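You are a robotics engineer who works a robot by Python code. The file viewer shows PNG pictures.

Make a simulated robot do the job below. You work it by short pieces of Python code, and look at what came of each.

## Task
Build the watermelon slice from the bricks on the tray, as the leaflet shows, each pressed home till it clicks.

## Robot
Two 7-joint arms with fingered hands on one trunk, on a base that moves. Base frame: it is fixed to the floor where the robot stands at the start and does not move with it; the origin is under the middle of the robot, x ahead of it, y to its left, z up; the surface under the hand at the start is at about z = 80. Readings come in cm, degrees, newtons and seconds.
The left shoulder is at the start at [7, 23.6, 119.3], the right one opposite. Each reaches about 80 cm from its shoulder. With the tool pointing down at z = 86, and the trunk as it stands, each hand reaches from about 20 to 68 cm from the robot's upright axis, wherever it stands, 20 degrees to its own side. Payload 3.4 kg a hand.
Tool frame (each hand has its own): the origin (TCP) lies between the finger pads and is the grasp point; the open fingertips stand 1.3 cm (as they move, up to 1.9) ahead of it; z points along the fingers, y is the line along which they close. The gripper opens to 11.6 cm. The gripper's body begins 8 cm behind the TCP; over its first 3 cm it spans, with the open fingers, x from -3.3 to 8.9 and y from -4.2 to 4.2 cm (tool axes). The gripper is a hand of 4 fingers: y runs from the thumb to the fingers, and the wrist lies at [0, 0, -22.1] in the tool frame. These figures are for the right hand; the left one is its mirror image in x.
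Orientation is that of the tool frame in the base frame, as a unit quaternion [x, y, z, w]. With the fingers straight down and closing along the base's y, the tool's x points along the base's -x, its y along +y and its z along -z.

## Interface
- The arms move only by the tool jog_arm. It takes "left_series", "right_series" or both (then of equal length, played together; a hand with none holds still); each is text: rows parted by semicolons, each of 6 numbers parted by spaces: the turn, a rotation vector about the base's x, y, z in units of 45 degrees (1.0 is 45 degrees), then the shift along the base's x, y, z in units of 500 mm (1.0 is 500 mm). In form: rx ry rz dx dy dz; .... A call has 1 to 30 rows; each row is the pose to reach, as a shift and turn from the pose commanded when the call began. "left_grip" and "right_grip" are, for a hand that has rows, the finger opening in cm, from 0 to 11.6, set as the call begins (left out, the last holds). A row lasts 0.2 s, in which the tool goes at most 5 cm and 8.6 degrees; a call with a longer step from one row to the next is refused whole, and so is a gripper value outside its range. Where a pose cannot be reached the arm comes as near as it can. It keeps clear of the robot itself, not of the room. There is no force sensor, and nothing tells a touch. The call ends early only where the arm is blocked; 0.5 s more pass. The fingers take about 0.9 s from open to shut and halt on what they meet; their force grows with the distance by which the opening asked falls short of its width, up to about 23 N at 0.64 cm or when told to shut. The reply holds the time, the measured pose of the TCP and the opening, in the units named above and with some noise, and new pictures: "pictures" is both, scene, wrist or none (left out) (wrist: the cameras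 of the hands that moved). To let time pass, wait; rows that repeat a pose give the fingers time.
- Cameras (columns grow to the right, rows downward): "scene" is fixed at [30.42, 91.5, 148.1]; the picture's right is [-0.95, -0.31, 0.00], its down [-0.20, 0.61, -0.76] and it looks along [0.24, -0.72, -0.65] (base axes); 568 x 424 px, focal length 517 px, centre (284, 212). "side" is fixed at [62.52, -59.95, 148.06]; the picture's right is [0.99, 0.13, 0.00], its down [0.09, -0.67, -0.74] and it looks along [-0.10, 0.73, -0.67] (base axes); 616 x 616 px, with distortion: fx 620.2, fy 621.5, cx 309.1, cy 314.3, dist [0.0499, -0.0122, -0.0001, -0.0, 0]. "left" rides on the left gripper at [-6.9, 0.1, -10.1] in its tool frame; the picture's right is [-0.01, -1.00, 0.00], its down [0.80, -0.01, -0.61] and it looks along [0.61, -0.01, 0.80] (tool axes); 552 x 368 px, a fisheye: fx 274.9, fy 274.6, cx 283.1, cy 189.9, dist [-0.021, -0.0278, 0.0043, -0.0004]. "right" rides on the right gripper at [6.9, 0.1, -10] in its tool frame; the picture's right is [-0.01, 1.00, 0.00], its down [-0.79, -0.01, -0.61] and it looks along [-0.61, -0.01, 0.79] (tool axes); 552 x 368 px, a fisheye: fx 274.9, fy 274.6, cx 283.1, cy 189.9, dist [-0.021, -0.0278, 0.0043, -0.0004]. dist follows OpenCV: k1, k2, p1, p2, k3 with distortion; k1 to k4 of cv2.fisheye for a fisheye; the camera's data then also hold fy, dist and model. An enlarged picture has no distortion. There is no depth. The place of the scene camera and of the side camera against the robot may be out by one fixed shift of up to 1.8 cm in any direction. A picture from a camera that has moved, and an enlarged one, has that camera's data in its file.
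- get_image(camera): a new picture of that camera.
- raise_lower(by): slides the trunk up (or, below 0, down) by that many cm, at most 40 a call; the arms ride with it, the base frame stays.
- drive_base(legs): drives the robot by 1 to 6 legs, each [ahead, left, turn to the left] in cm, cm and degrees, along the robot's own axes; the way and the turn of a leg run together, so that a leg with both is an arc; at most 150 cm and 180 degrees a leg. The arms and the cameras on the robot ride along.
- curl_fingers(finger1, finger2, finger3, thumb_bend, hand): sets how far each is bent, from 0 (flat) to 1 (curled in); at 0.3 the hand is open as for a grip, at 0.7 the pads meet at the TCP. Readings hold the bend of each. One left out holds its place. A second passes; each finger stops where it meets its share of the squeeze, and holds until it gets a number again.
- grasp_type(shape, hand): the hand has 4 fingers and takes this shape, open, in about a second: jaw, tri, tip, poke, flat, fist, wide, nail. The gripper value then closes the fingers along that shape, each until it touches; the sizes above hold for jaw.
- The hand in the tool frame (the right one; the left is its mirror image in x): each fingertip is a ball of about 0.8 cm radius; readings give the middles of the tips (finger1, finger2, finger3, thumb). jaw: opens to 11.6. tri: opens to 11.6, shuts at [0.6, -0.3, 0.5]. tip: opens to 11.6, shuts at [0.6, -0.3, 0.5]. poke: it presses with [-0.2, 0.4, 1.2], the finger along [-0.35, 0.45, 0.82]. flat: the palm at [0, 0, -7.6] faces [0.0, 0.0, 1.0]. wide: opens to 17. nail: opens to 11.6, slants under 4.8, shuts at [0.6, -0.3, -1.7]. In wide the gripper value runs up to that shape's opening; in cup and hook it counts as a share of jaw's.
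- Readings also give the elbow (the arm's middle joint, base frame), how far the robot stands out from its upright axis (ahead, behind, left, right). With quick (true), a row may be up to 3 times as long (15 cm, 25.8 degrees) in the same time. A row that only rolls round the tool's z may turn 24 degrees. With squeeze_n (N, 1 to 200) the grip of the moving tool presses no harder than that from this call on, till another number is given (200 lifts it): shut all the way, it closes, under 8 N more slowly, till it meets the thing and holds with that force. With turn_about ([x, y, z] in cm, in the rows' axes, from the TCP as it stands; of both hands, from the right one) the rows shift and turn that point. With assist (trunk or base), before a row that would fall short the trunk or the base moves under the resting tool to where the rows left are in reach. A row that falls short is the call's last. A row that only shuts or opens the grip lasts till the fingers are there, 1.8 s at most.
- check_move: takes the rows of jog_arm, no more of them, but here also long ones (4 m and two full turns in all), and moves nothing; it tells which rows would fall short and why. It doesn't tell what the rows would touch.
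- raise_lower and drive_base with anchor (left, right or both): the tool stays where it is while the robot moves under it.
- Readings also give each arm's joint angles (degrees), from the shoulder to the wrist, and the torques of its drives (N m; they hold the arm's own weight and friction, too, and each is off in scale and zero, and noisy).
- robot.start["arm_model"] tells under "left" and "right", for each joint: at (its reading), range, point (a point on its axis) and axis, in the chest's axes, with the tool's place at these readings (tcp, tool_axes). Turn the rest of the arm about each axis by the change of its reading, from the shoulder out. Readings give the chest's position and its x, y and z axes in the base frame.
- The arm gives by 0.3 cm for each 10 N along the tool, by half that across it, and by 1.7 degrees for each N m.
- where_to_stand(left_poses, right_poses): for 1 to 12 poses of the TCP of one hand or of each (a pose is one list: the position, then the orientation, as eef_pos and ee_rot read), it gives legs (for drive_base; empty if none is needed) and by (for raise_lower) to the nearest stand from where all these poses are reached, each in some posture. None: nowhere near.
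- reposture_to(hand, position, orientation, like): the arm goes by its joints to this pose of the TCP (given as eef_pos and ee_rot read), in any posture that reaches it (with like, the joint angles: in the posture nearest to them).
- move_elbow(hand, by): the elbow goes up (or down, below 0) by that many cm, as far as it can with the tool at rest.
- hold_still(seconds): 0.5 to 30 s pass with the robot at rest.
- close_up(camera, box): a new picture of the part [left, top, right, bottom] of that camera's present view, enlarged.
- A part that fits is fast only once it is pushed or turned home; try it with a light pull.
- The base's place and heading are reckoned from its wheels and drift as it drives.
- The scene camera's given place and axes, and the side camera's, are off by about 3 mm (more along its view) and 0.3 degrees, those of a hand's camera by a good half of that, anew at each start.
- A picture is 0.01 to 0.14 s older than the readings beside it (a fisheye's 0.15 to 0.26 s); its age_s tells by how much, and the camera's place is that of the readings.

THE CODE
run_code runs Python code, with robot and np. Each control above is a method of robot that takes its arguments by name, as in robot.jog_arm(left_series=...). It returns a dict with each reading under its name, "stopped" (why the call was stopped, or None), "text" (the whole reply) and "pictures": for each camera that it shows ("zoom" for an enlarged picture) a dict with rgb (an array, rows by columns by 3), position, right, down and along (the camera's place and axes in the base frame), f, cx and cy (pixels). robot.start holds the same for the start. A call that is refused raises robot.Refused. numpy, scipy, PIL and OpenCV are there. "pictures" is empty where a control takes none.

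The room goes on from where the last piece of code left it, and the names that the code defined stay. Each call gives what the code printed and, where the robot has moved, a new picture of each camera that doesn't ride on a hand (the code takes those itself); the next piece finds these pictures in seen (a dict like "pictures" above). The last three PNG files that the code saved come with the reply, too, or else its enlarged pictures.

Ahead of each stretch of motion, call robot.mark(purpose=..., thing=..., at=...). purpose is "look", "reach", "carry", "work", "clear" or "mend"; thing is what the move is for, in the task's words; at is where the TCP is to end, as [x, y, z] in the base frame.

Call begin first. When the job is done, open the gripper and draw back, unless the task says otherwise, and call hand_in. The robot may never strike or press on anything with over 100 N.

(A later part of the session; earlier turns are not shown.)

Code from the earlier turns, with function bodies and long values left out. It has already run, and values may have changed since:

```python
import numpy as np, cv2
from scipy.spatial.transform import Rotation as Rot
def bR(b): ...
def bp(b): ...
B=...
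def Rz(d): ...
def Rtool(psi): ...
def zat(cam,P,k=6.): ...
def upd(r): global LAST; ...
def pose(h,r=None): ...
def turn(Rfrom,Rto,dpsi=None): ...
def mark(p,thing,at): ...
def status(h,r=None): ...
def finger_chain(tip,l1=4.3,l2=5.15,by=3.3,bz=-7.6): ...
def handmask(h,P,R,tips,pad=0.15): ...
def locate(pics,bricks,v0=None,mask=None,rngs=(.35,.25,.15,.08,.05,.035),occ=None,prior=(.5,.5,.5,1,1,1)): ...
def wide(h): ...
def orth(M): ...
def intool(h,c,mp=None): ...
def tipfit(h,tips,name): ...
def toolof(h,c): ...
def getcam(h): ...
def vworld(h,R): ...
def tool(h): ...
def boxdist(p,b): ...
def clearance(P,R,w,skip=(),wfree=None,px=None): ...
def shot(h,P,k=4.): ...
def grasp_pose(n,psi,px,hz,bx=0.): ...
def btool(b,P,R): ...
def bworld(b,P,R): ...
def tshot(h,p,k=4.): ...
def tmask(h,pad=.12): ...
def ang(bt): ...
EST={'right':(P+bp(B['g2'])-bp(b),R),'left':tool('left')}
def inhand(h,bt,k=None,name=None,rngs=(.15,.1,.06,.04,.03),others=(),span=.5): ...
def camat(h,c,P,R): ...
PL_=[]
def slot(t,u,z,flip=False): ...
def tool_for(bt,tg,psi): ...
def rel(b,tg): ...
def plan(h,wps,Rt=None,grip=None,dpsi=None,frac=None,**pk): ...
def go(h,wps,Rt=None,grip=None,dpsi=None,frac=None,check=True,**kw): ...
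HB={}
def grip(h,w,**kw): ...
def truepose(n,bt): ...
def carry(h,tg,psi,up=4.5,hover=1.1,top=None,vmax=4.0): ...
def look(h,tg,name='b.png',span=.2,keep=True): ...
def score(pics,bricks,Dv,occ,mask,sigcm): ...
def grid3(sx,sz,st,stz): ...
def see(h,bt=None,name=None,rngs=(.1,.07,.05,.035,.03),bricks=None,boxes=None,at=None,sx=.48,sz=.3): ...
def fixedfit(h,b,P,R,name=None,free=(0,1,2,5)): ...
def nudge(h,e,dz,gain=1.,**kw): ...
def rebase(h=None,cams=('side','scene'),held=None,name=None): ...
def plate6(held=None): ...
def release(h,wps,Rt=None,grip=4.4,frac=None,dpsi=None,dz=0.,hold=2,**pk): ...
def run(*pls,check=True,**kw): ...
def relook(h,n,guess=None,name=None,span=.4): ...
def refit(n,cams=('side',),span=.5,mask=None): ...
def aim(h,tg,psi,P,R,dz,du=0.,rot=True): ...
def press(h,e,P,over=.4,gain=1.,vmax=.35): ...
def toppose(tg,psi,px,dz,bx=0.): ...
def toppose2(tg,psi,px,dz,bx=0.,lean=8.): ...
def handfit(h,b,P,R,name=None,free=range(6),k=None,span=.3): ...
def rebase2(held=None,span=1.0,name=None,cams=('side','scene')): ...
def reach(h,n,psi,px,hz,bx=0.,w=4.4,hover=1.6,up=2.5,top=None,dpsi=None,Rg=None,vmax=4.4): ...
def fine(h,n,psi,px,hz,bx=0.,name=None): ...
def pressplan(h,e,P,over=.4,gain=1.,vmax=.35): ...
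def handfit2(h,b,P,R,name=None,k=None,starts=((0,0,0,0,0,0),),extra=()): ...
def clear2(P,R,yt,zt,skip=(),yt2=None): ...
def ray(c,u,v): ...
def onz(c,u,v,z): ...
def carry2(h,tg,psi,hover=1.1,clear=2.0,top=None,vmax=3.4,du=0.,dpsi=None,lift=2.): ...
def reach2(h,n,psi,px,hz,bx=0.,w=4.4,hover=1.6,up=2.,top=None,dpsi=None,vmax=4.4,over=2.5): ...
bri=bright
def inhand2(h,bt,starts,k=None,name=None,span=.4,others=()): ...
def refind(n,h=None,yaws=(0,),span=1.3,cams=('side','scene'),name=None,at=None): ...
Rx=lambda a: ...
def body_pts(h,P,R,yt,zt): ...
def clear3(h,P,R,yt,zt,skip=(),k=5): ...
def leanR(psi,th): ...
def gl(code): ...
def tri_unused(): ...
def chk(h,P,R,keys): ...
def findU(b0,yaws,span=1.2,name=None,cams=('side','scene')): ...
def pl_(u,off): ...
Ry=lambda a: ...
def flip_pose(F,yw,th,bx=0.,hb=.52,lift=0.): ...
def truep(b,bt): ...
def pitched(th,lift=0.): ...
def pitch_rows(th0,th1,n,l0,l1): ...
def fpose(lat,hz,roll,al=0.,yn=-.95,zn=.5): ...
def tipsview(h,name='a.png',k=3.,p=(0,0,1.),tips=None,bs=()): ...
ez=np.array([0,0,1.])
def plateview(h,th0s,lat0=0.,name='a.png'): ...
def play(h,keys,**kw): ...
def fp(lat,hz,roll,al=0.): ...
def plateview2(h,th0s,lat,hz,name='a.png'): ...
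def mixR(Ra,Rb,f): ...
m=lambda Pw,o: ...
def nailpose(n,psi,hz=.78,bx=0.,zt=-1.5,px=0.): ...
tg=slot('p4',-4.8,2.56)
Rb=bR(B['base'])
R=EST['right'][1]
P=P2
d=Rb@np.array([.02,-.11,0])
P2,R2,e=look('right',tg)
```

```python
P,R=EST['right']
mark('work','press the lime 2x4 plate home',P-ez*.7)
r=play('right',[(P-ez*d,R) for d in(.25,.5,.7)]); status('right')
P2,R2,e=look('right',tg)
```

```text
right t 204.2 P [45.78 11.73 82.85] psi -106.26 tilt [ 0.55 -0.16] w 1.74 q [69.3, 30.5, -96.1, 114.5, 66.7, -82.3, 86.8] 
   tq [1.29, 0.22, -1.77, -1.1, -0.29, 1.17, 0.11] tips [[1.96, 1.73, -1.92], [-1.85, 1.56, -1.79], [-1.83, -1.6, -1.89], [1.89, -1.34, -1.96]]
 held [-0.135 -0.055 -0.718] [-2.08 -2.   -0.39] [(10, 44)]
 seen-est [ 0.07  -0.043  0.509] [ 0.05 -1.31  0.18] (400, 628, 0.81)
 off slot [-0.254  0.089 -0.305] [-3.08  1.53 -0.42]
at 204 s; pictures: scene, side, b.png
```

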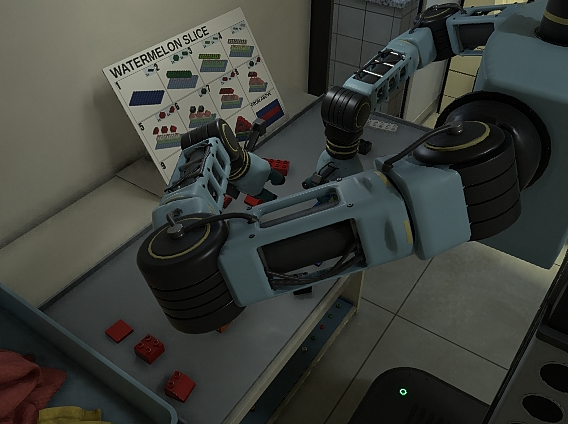

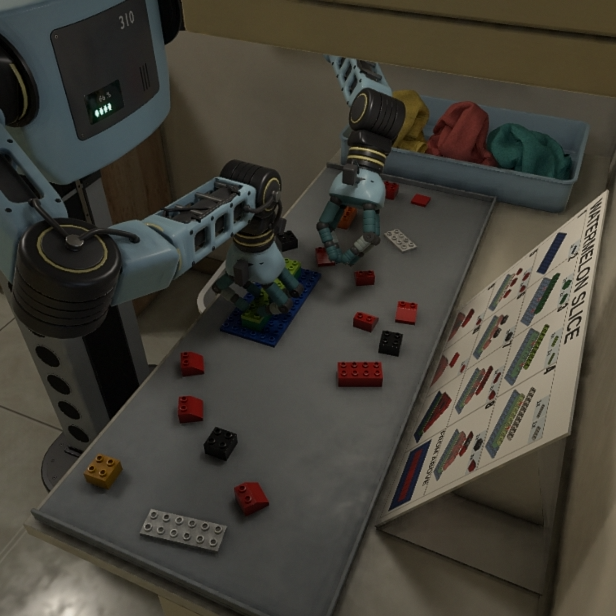

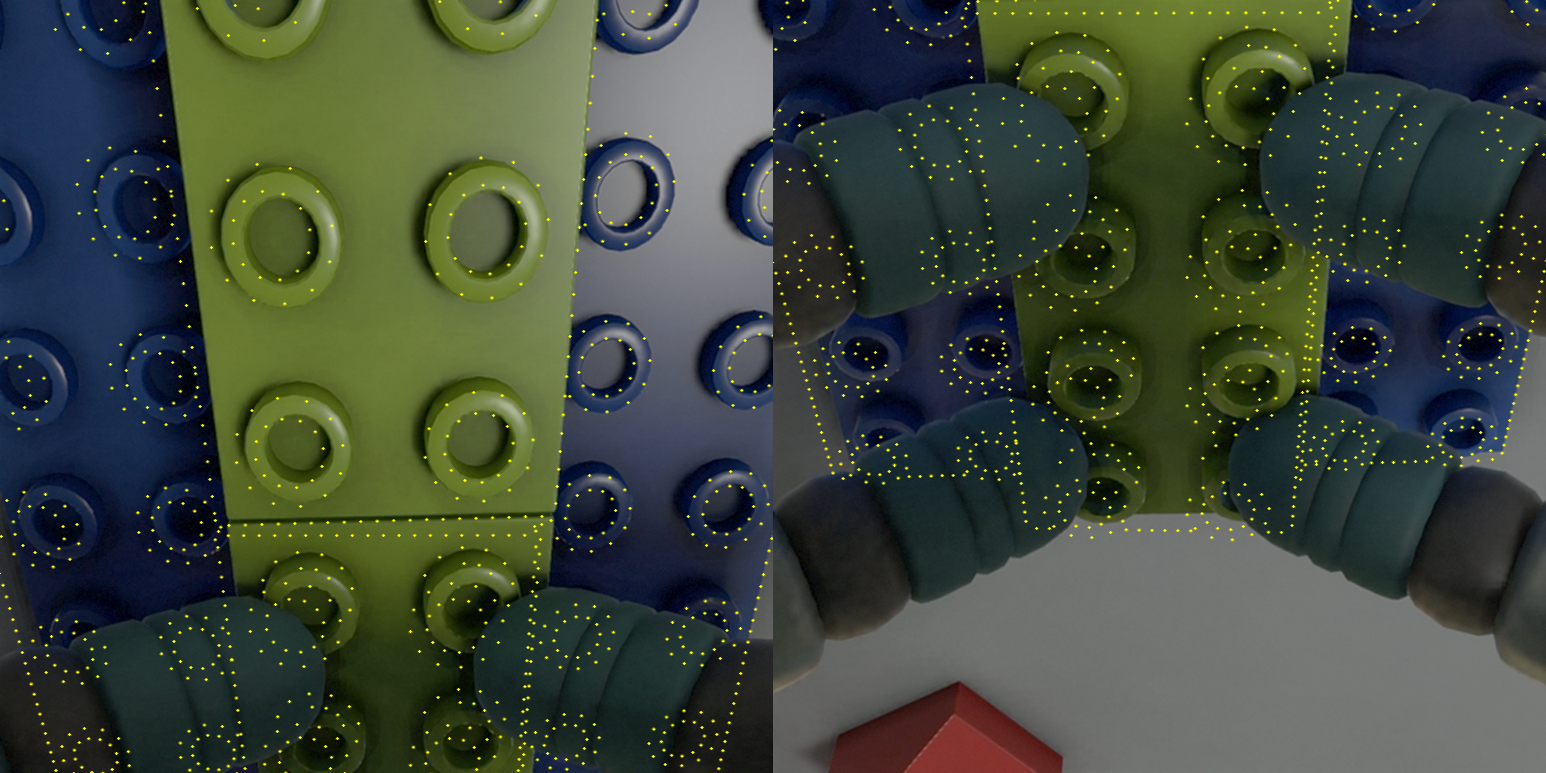

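```python
CMD=EST['right']
def look2(h,tg,name='b.png',bt0=None):
    """as look, but starting from the arm's own reading (for use under load)"""
    cmd=EST[h]; Pr,Rr=pose(h); P0=Pr-OFF[h]; EST[h]=(P0,cmd[1])
    P,R=see(h,HB[h] if bt0 is None else bt0,name=None); EST[h]=cmd
    b=handfit2(h,tg,P,R,name=name,starts=((0,0,0,0,0,0),(0,0,.3,0,0,0))); e=rel(b,tg); print(' off slot',*e,b['q'],'load %.2f'%(P[2]-cmd[0][2]),'read-seen',(Pr-P).round(2)); return P,R,e
OFF={'right':np.array([.2,.08,0.]),'left':np.array([.17,-.1,0.])}
HB['right']=dict(t='p4',x=.063,y=.092,z=-.65,R=Rot.from_rotvec(np.radians([0,0,0])).as_matrix()@btool(tg,pose('right')[0],pose('right')[1])['R'],yaw=0.)
P2,R2,e=look2('right',tg)
```

```text
seen-est [ 0.09   0.035 -0.018] [ 0.44 -0.22  0.17] (568, 578, 0.35)
 off slot [ 0.017 -0.003  0.008] [-0.19 -0.18  0.14] [(157, 174)] load 0.84 read-seen [0.11 0.05 0.02]
at 204 s; pictures: b.png
```

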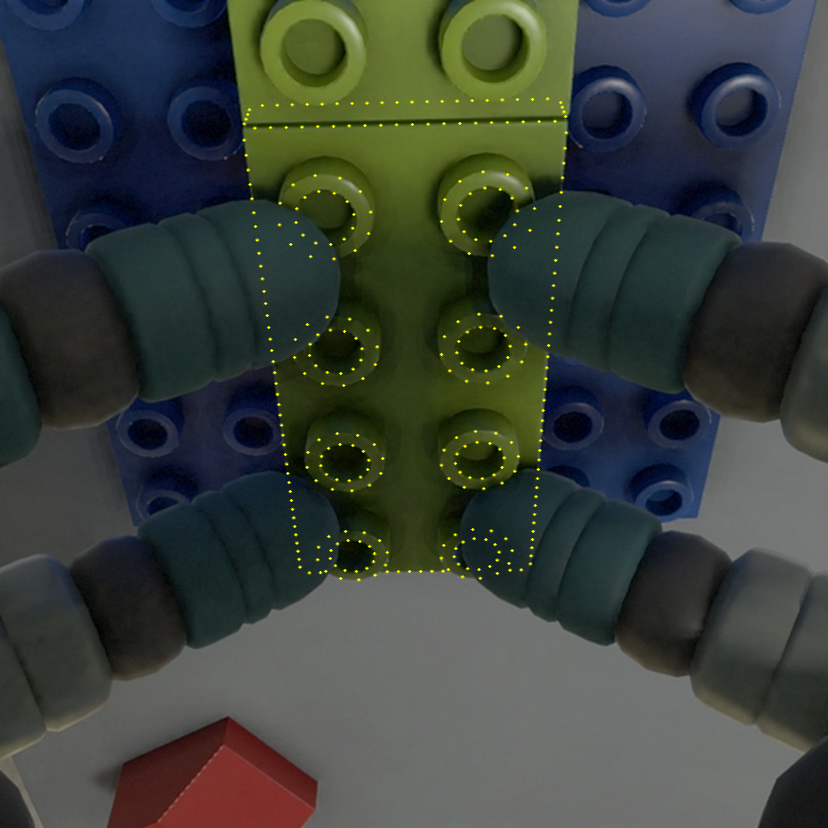

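```python
PL_.append(dict(tg)); del B['l4']
for n in('w4','w6'):
    refind(n,(B[n]['yaw'],),span=.4) if True else None
for psi_ in(B['w4']['yaw'],B['w4']['yaw']-180):
    Pg,Rg=nailpose('w4',psi_,hz=.6); print('w4',psi_,clear3('left',Pg,Rg,2.9,-1.5,skip=('w4',)))
for psi_ in(B['w6']['yaw'],B['w6']['yaw']-180):
  for bx in(0,.3,.5,1.6):
    for yt in(2.55,2.75):
        Pg,Rg=nailpose('w6',psi_,hz=.85,bx=bx); print('w6',round(psi_),bx,yt,clear3('right',Pg,Rg,yt,-1.55,skip=('w6',),k=3))
```

```text
w4 moved [-0. -0.  0.] -0.0 [(290, 317), (11, 375)]
w6 moved [ 0.01 -0.01  0.  ] 0.0 [(520, 540), (339, 345)]
w4 -54.90410383024625 [('tray', (1.49, 'f')), ('sF', (3.72, 'f')), ('or', (5.37, 'f')), ('sG', (5.44, 'f')), ('rimB', (6.88, 'f'))]
w4 -234.90410383024624 [('tray', (1.49, 'f')), ('sF', (3.72, 'f')), ('or', (5.37, 'f')), ('sG', (5.44, 'f')), ('rimB', (6.88, 'f'))]
w6 -6 0 2.55 [('rimR', (0.18, 'f')), ('sC', (1.6, 'f')), ('tray', (1.67, 'f'))]
w6 -6 0 2.75 [('rimR', (0.06, 'f')), ('sC', (1.63, 'f')), ('tray', (1.73, 'f'))]
w6 -6 0.3 2.55 [('rimR', (0.22, 'f')), ('sC', (1.33, 'f')), ('tray', (1.67, 'f'))]
w6 -6 0.3 2.75 [('rimR', (0.1, 'f')), ('sC', (1.36, 'f')), ('tray', (1.73, 'f'))]
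w6 -6 0.5 2.55 [('rimR', (0.25, 'f')), ('sC', (1.16, 'f')), ('tray', (1.67, 'f'))]
w6 -6 0.5 2.75 [('rimR', (0.12, 'f')), ('sC', (1.19, 'f')), ('tray', (1.73, 'f'))]
w6 -6 1.6 2.55 [('sC', (0.33, 'f')), ('rimR', (0.41, 'f')), ('tray', (1.67, 'f'))]
w6 -6 1.6 2.75 [('rimR', (0.27, 'f')), ('sC', (0.38, 'f')), ('tray', (1.73, 'f'))]
w6 -186 0 2.55 [('rimR', (0.18, 'f')), ('sC', (1.6, 'f')), ('tray', (1.67, 'f'))]
w6 -186 0 2.75 [('rimR', (0.06, 'f')), ('sC', (1.63, 'f')), ('tray', (1.73, 'f'))]
w6 -186 0.3 2.55 [('rimR', (0.22, 'f')), ('sC', (1.33, 'f')), ('tray', (1.67, 'f'))]
w6 -186 0.3 2.75 [('rimR', (0.1, 'f')), ('sC', (1.36, 'f')), ('tray', (1.73, 'f'))]
w6 -186 0.5 2.55 [('rimR', (0.25, 'f')), ('sC', (1.16, 'f')), ('tray', (1.67, 'f'))]
w6 -186 0.5 2.75 [('rimR', (0.12, 'f')), ('sC', (1.19, 'f')), ('tray', (1.73, 'f'))]
w6 -186 1.6 2.55 [('sC', (0.33, 'f')), ('rimR', (0.41, 'f')), ('tray', (1.67, 'f'))]
w6 -186 1.6 2.75 [('rimR', (0.27, 'f')), ('sC', (0.38, 'f')), ('tray', (1.73, 'f'))]
at 204 s; pictures: 873_zoom.png, 874_zoom.png, 875_zoom.png
```

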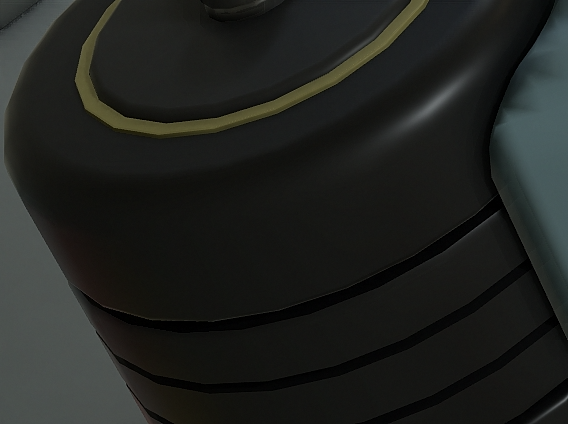

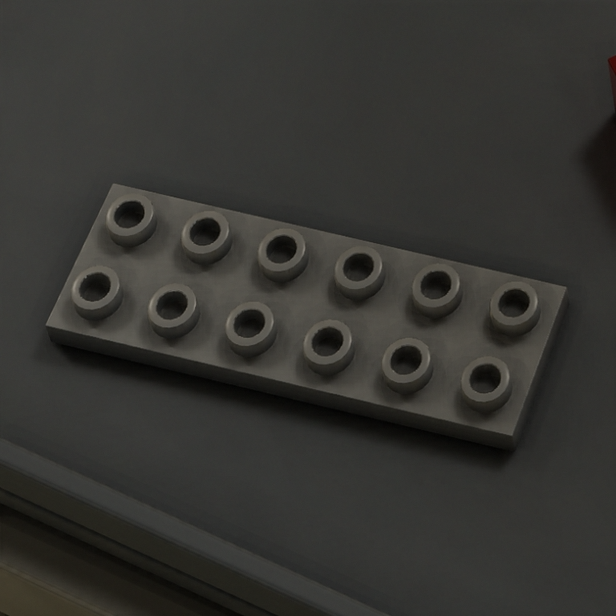

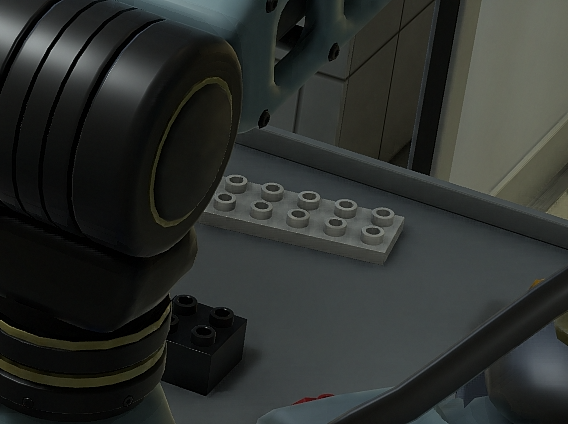

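```python
ZG=-.9
def nailP(n,psi,bx=0.,px=0.):
    b=B[n]; R=Rtool(psi); return bp(b)+bR(b)@[bx,0,0]+[0,0,ZG]-R@np.array([px,0,0]),R
def reachN(h,n,psi,bx=0.,w=4.2,hover=1.6,top=None,px=0.,pre=0,dpsi=None,vmax=4.4):
    P,R=EST[h]; Pg,Rg=nailP(n,psi,bx,px); a=P.copy(); a[2]=max(top or 0,P[2]); b=Pg+ez*(hover+2.5)
    p=plan(h,[a,b,Pg+ez*hover] if a[2]>P[2]+.01 else [b,Pg+ez*hover],Rg,grip=w,frac=[.05,1,1] if a[2]>P[2]+.01 else [1,1],dpsi=dpsi,vmax=vmax)
    if pre: p['pre']=[(np.zeros(3),np.zeros(3))]*pre
    return p
P,R=EST['right']; mark('clear','lime 2x4 plate',P+ez*.8)
r=play('right',[(P+ez*.45,R),(P+ez*.8,R)])
EST['right']=(P2.copy(),R)
mark('reach','white 2x4 plate',nailP('w4',B['w4']['yaw'])[0])
r=upd(robot.grasp_type(shape='nail',hand='left'))
pr=reachN('right','w6',B['w6']['yaw']-180,bx=.15,w=3.7,hover=1.9,top=86.,pre=2)
pl=reachN('left','w4',B['w4']['yaw'],w=4.2)
r=run(pl,pr,squeeze_n=200); status('left'); status('right')
```

```text
left 15 rows t=210.3 read-est [ 0.24 -0.24 -0.2 ] [ 0.26 -0.    0.13] w 4.27
right 15 rows t=210.3 read-est [ 0.15  0.06 -0.13] [-0.23 -0.1  -0.03] w 3.6
left t 210.3 P [67.76 35.81 81.46] psi -54.77 tilt [ 0.26 -0.  ] w 4.27 q [74.4, 48.4, -96.4, 90.3, 78.8, -72.1, 95.6] 
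   tq [11.24, 1.66, 6.34, 0.61, 0.02, 0.13, -0.06] tips [[-1.9, 2.61, -1.52], [1.86, 2.71, -1.43], [1.93, -2.62, -1.45], [-1.9, -2.75, -1.58]]
right t 210.3 P [ 44.16 -25.4   81.83] psi 173.93 tilt [-0.23 -0.1 ] w 3.6 q [65.7, 75.0, -88.1, 96.0, 80.8, -69.1, 102.7] 
   tq [5.23, 2.8, 3.55, 0.58, -0.15, 0.16, 0.11] tips [[1.93, 2.62, -1.71], [-1.96, 2.52, -1.74], [-1.87, -2.63, -1.59], [1.9, -2.45, -1.74]]
at 210 s; pictures: scene, side
```

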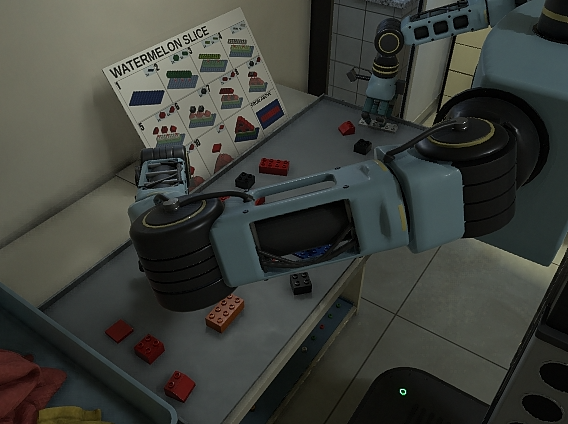

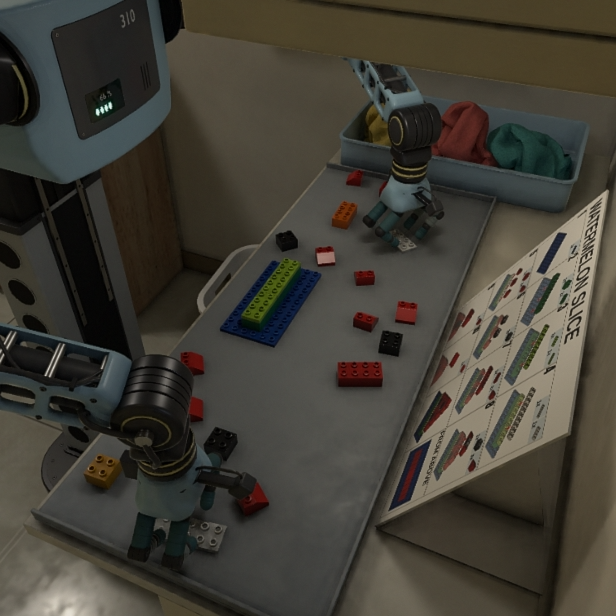

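```python
rebase2(span=.4,cams=('side',))
f=fixedfit('left',PL_[-1],*EST['left'],free=range(6)); print('lime 2x4',*rel(f,PL_[-1]),f['q'])
def fineN(h,n,psi,bx=0.,px=0.,name=None):
    bt,z=inhand(h,btool(B[n],*EST[h]),name=name); P,R=truepose(n,bt)
    print(' true-est',(P-EST[h][0]).round(2),turn(EST[h][1],R).round(2),'read',(pose(h)[0]-EST[h][0]).round(2))
    Pg,Rg=nailP(n,psi,bx,px); Rc=Rg@R.T@EST[h][1] if np.abs(turn(EST[h][1],R)).max()<1.2 else Rg
    EST[h]=(P,EST[h][1]); return Pg,Rc
Pg,Rg=fineN('left','w4',B['w4']['yaw'])
mark('reach','white 2x4 plate',Pg)
r=go('left',[Pg+ez*.9,Pg],Rg,vmax=.8,rnd=.3)
bt=inhand2('left',btool(B['w4'],*EST['left']),[(0,0,0)],name='a.png')
```

```text
plate moved [-0.065  0.008  0.   ] 0.0 [(1422, 1491)]
lime 2x4 [ 0.015  0.006 -0.017] [0.16 0.01 0.07] [(362, 374), (34, 341)]
 held [0.246 0.021 0.589] [0.24 0.06 0.23] [(308, 330)]
 true-est [ 0.12 -0.21 -0.11] [ 0.09 -0.23  0.23] read [ 0.24 -0.24 -0.2 ]
left 4 rows t=211.3 read-est [0.07 0.03 0.09] [ 0.09  0.02 -0.05] w 4.17
 held [-0.18  -0.075 -0.684] [-0.15 -0.04 -0.22] [(309, 330)]
  tips on brick [[1.73, 2.68, 0.83], [-2.03, 2.79, 0.74], [-2.1, -2.58, 0.84], [1.71, -2.68, 0.9]]
at 211 s; pictures: scene, side, a.png
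```

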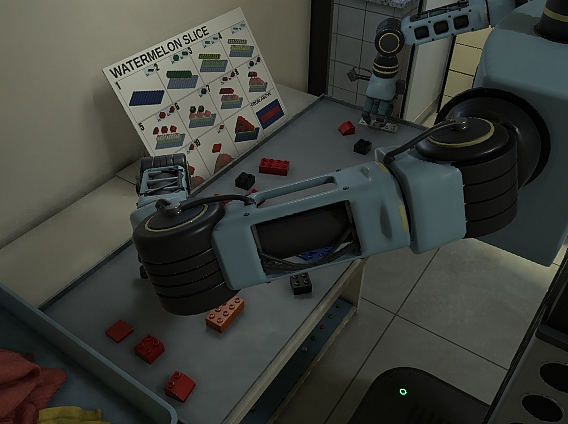

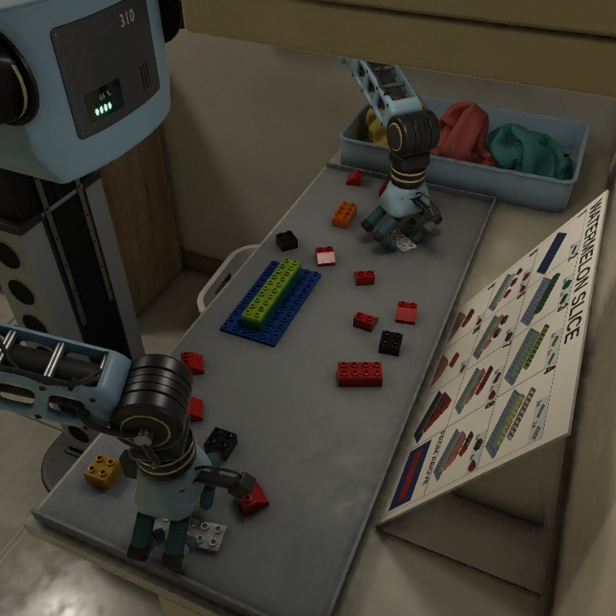

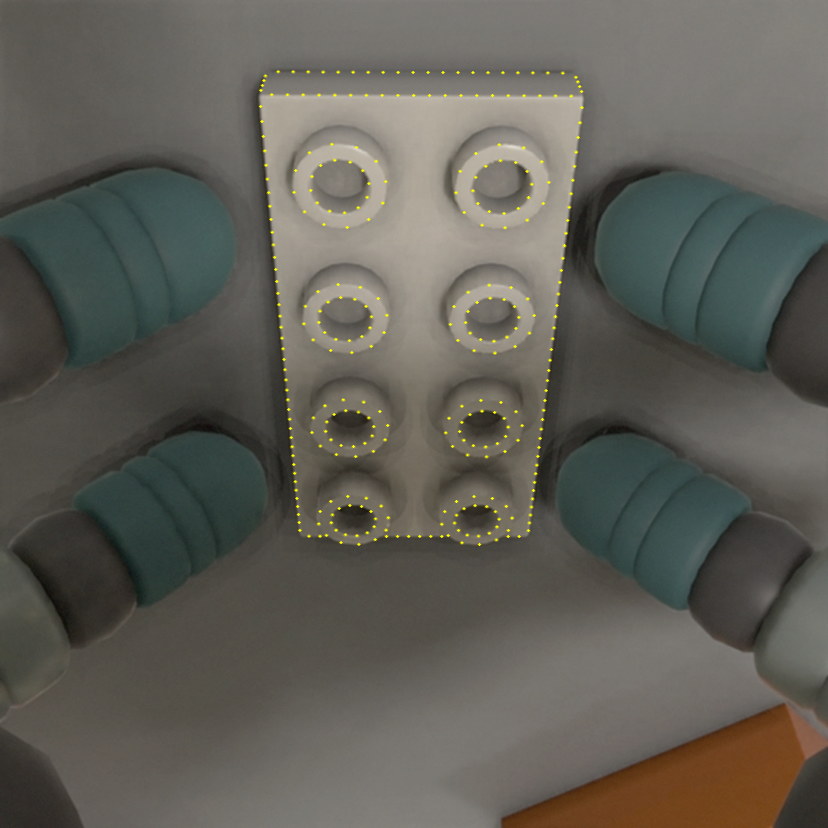

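```python
def liftN(h,n,thing,name='a.png'):
    r=grip(h,0,squeeze_n=5); P,R=EST[h]
    b1=inhand2(h,btool(B[n],P,R),[(0,0,0)])
    mark('carry',thing,P+ez*1.8)
    r=play(h,[(P+ez*d,R) for d in(.6,1.3,1.8)]); print(r[h+'_fingertips'],r[h+'_gripper_width'])
    HB[h]=inhand2(h,b1,[(0,0,0),(0,0,.4),(0,0,1.7)],name=name)
liftN('left','w4','white 2x4 plate')
```

```text
left grip 0 -> 2.52 t 212.1 [[-1.9, 2.07, -1.72], [1.91, 2.09, -1.65], [1.83, -2.17, -1.73], [-1.89, -1.98, -1.63]]
 held [-0.186 -0.024 -0.907] [-0.27 -0.02 -0.15] [(263, 278)]
  tips on brick [[1.72, 2.09, 0.8], [-2.09, 2.12, 0.73], [-2.02, -2.14, 0.83], [1.7, -1.96, 0.73]]
[[-1.91, 1.03, -1.8], [1.95, 1.0, -1.81], [1.83, -0.85, -1.82], [-1.87, -0.89, -1.79]] 0.31
 held [-0.119  0.041  0.697] [-0.23  0.   -0.54] [(166, 179)]
  tips on brick [[1.8, 0.98, 2.49], [-2.06, 0.99, 2.5], [-1.96, -0.86, 2.52], [1.74, -0.94, 2.49]]
at 213 s; pictures: scene, side, a.png
```

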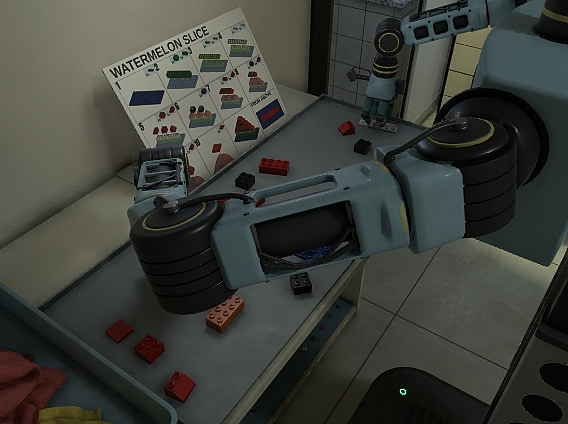

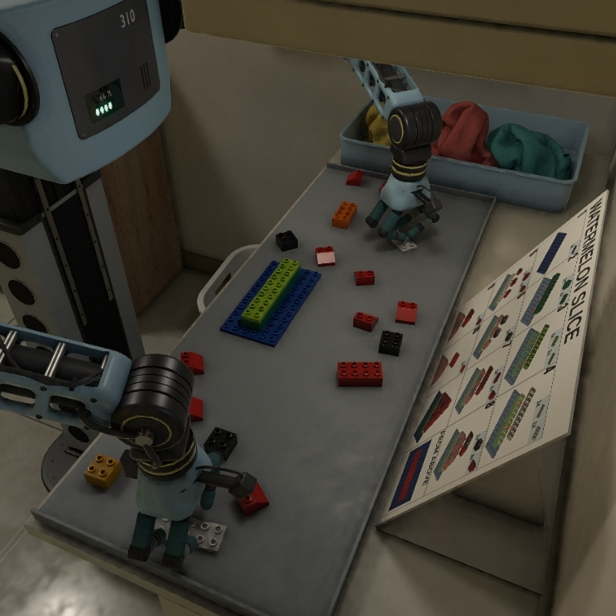

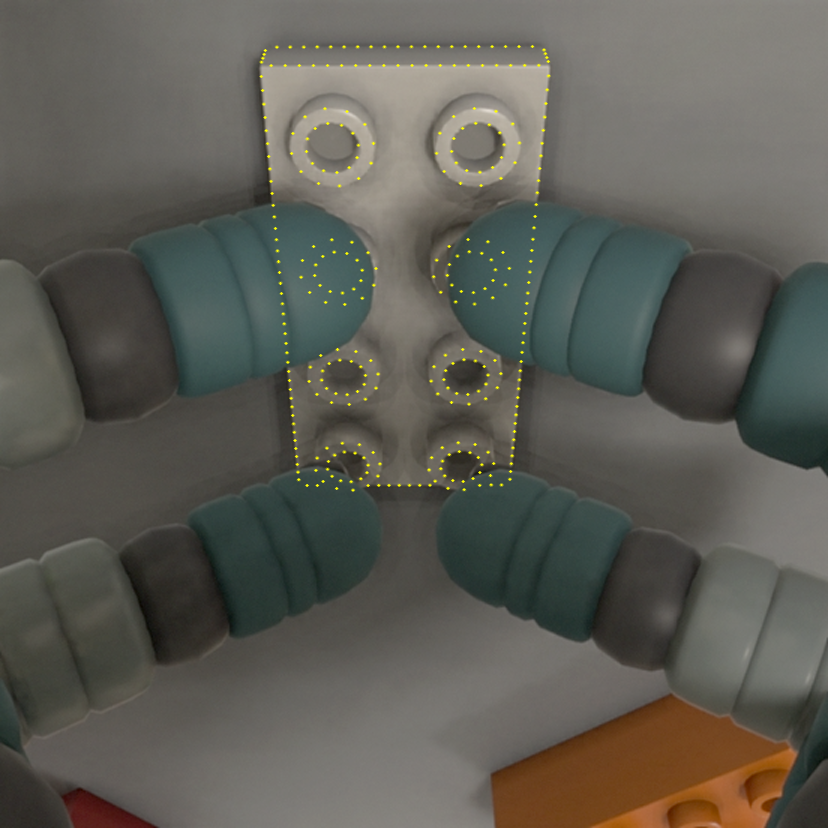

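```python
refind('w4',span=.3,cams=('side',))
P,R=truepose('w4',HB['left']); EST['left']=(P,EST['left'][1]); Pg,Rg=nailP('w4',B['w4']['yaw']); Pg=Pg+ez*.06
mark('mend','white 2x4 plate',Pg)
p=plan('left',[Pg+ez*1.2,Pg],Rg,grip=4.3,vmax=.7,rnd=.3); p['pre']=[(np.zeros(3),np.zeros(3))]
r=run(p,squeeze_n=200)
bt=inhand2('left',btool(B['w4'],*EST['left']),[(0,0,0)])
r=grip('left',0,squeeze_n=5); P,R=EST['left']
b1=inhand2('left',bt,[(0,0,0)])
r=play('left',[(P+ez*.2,R)]); print(r['time_s'],r['left_fingertips'],r['left_gripper_width'])
b2=inhand2('left',b1,[(0,0,0),(0,0,.3)]); z=tipsview('left',bs=[b2],p=(0,0,-1.))
```

```text
w4 moved [0.04 0.02 0.  ] 0.3 [(91, 116)]
left 5 rows t=215.2 read-est [ 0.08 -0.19  0.1 ] [ 0.31 -0.16 -0.11] w 4.25
 held [-0.033  0.048 -0.647] [ 0.23 -0.02 -0.06] [(311, 330)]
  tips on brick [[1.84, 2.71, 0.86], [-1.96, 2.66, 0.88], [-1.91, -2.75, 0.82], [1.8, -2.74, 0.85]]
left grip 0 -> 2.54 t 216.0 [[-1.87, 2.2, -1.67], [1.9, 2.17, -1.76], [1.9, -2.13, -1.68], [-1.72, -2.03, -1.68]]
 held [-0.018 -0.002 -0.837] [ 0.24  0.08 -0.04] [(262, 283)]
  tips on brick [[1.85, 2.2, 0.85], [-1.92, 2.17, 0.93], [-1.92, -2.13, 0.83], [1.7, -2.03, 0.84]]
216.8 [[-1.89, 1.33, -1.97], [1.93, 1.42, -1.92], [1.88, -1.31, -2.12], [-1.77, -1.28, -1.93]] 1.5
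 held [-0.017  0.005 -0.486] [0.28 0.06 1.24] [(162, 173)]
  tips on brick [[1.84, 1.36, 1.49], [-1.98, 1.37, 1.44], [-1.87, -1.36, 1.63], [1.78, -1.25, 1.44]]
at 217 s; pictures: scene, side, a.png
```

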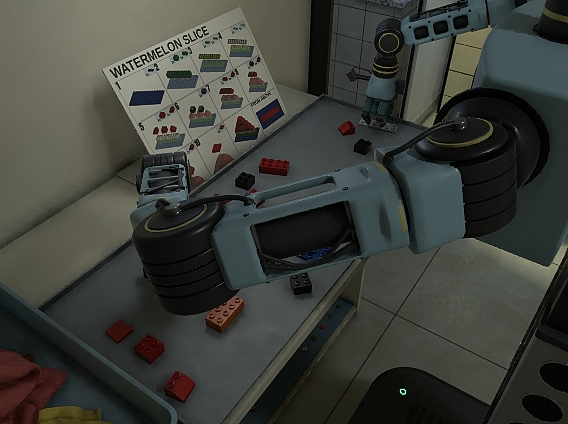

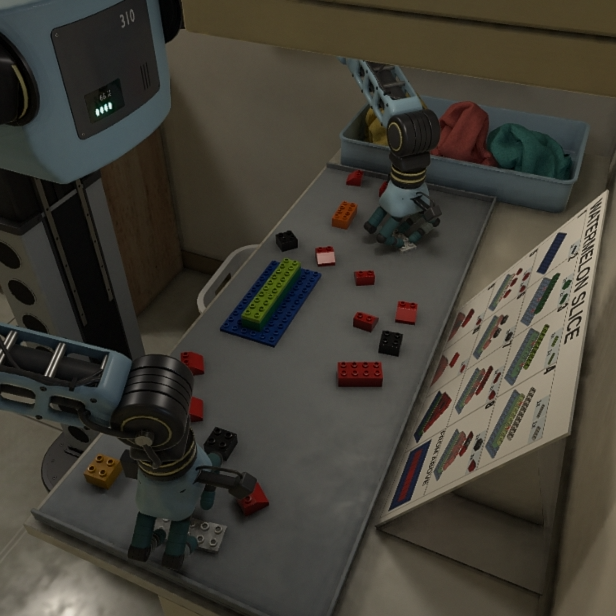

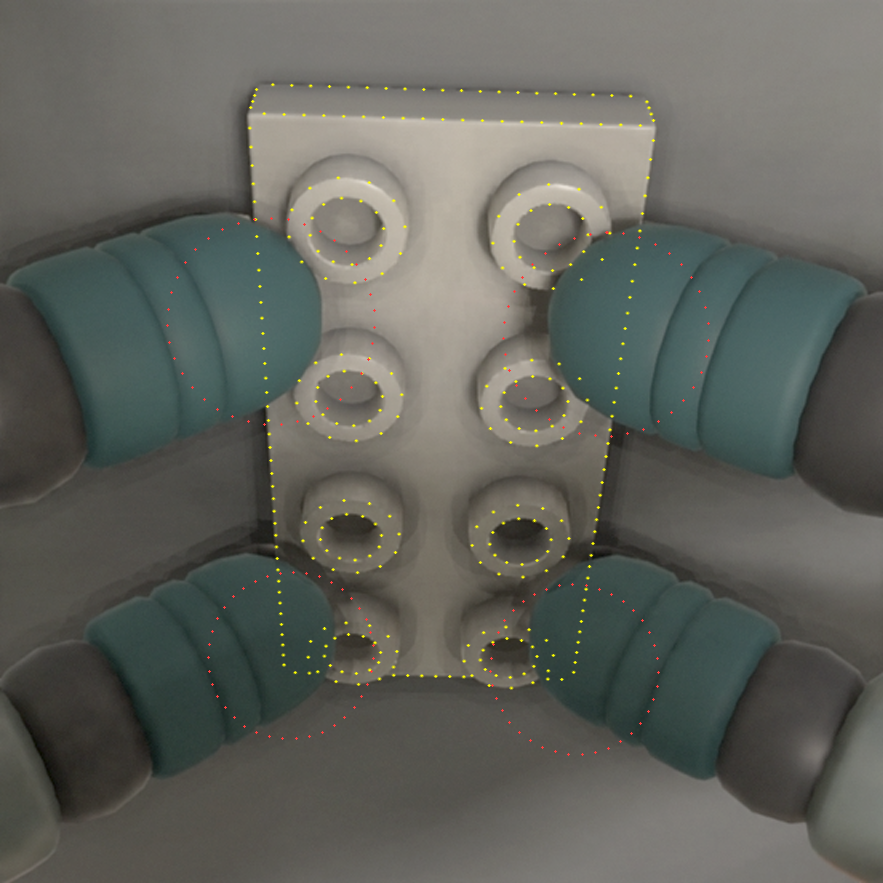

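```python
P,R=EST['left']
mark('mend','white 2x4 plate',Pg)
r=play('left',[(P+ez*.3,R),(P+ez*.5,R),(P+ez*.4,R),(P+ez*.1,R),(P-ez*.15,R)],left_grip=4.3,squeeze_n=200)
bt=inhand2('left',b2,[(0,0,0),(0,0,-.2)])
print(ang(bt),bp(bt))
```

```text
held [-0.037 -0.274 -0.472] [ 0.2   0.04 -0.84] [(299, 318)]
  tips on brick [[1.88, 3.04, 1.13], [-1.9, 3.04, 1.11], [-1.91, -2.45, 0.92], [1.82, -2.38, 1.0]]
[ 0.203  0.042 -0.843] [-0.037 -0.274 -0.472]
at 218 s; pictures: scene, side, 905_zoom.png
```

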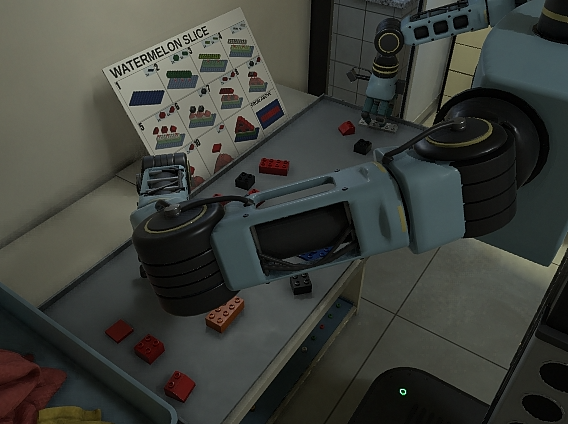

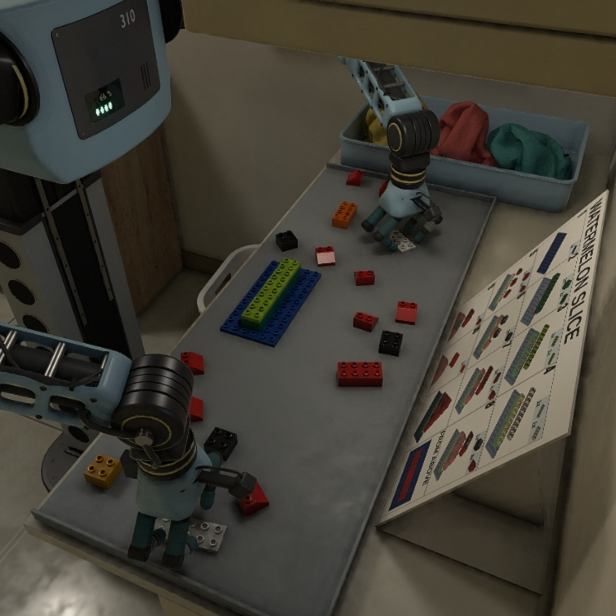

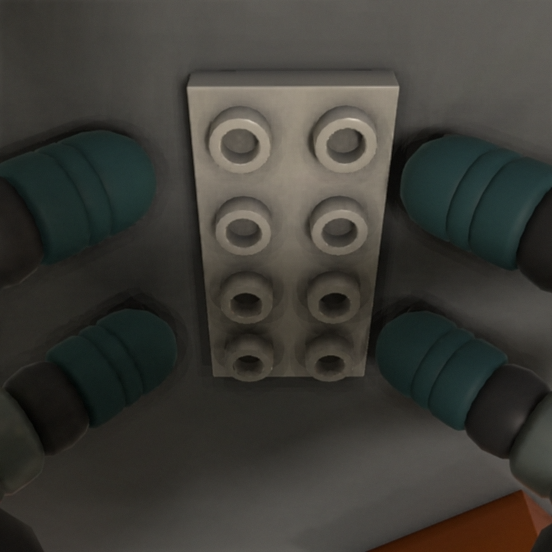

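```python
P,R=EST['left']; Pc=P+R@np.array([-.035,-.27,0]); Rc=R@Rz(-.8)
keys=[(Pc,Rc),(Pc-ez*.1,Rc),(Pc-ez*.25,Rc),(Pc-ez*.4,Rc),(Pc-ez*.45,Rc),(Pc-ez*.45,Rc)]
mark('mend','white 2x4 plate',keys[-1][0])
r=play('left',keys,left_grip=0,squeeze_n=5); status('left'); print(pose('left')[0]-EST['left'][0])
b2=inhand2('left',dict(bt,y=0.,z=-.9),[(0,0,0),(0,0,.3)]); z=tipsview('left',bs=[b2],p=(0,0,-1.)); print(z['age_s'])
```

```text
left t 219.9 P [67.55 35.66 80.01] psi -53.75 tilt [ 0.15 -0.21] w 1.7 q [72.2, 47.8, -95.7, 89.5, 77.3, -71.2, 96.8] 
   tq [6.35, 0.3, 2.51, 0.83, 0.32, 0.16, -0.02] tips [[-1.89, 1.75, -1.81], [1.87, 1.67, -1.83], [1.98, -1.35, -1.9], [-1.73, -1.64, -1.83]]
[ 0.186 -0.216  0.292]
 held [ 0.037  0.076 -0.664] [ 0.3   0.23 -0.74] [(192, 206)]
  tips on brick [[1.94, 1.64, 1.16], [-1.82, 1.61, 1.17], [-1.97, -1.41, 1.22], [1.74, -1.74, 1.16]]
0.211
at 220 s; pictures: scene, side, a.png
```

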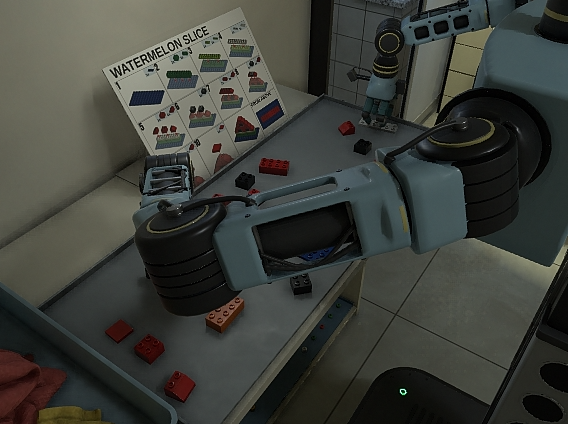

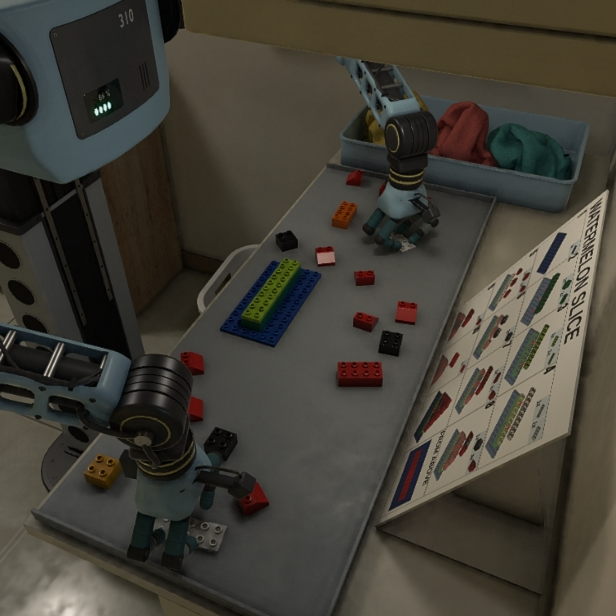

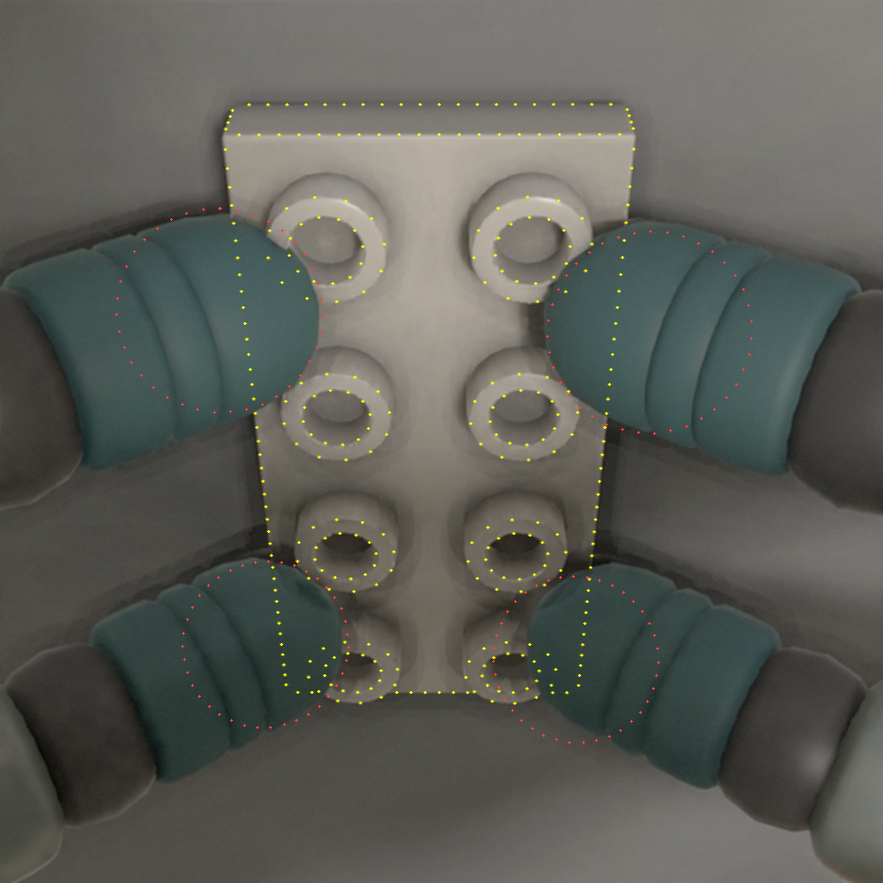

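```python
P,R=EST['left']; mark('carry','white 2x4 plate',P+ez*2.2)
r=play('left',[(P+ez*d,R) for d in(.7,1.4,2.0,2.2)]); print(r['left_fingertips'],r['left_gripper_width'])
HB['left']=inhand2('left',b2,[(0,0,0),(0,0,.3),(0,0,1.6)],name='a.png')
```

```text
[[-1.86, 1.33, -1.98], [1.95, 1.2, -1.85], [1.95, -1.1, -1.93], [-1.89, -1.1, -1.92]] 1.02
 held [-0.029 -0.29  -0.508] [-0.16 -0.32 -2.55] [(151, 164)]
  tips on brick [[1.91, 1.54, 1.46], [-1.9, 1.58, 1.35], [-2.01, -0.72, 1.44], [1.83, -0.89, 1.4]]
at 221 s; pictures: scene, side, a.png
```

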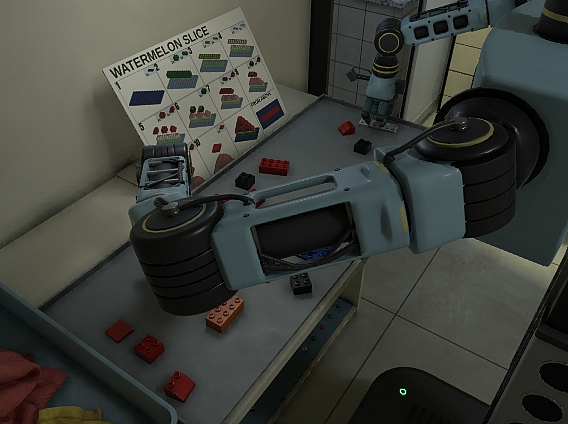

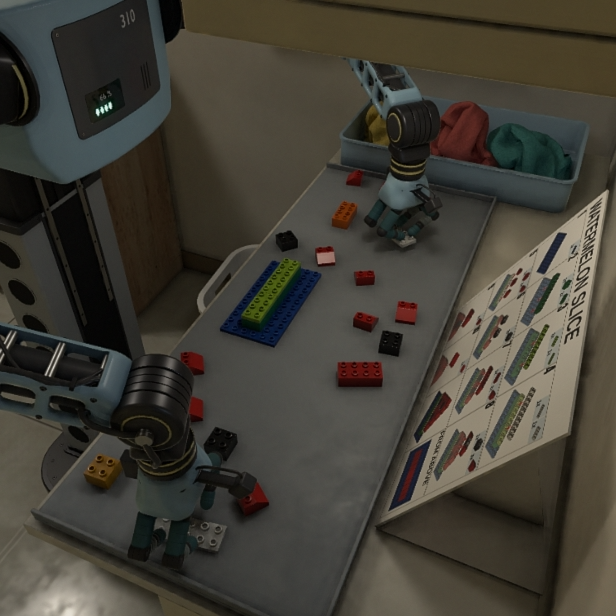

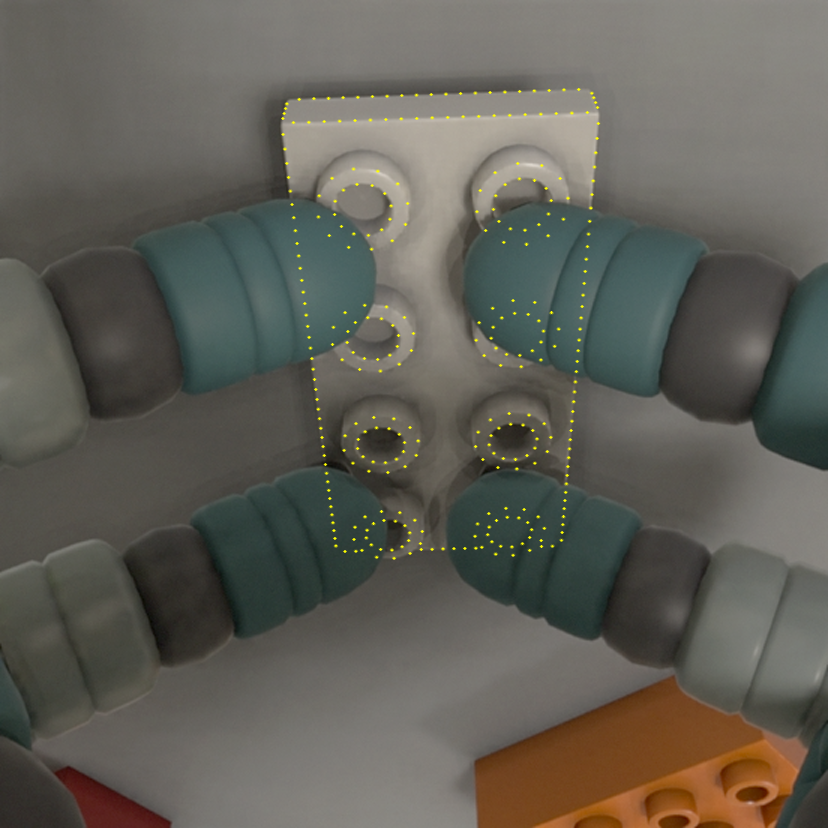

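```python
z=tipsview('left',bs=[HB['left']],p=(0,0,-1.))
Pl,Rl=pose('left'); Pl=Pl-OFF['left']*[1,2,0]; bw=bworld(HB['left'],Pl,Rl); print(bp(bw))
f=fixedfit('left',bw,Pl,Rl,free=range(6)); print(bp(f),ang(f),f['q'])
bri(zat('side',bp(bw)+ez*.5,6),1.6,1200).save('b.png')
```

```text
[67.134 35.682 82.417]
[67.082 35.795 82.483] [-60.355 168.842   0.251] [(108, 117), (11, 159)]
at 221 s; pictures: a.png, b.png
```

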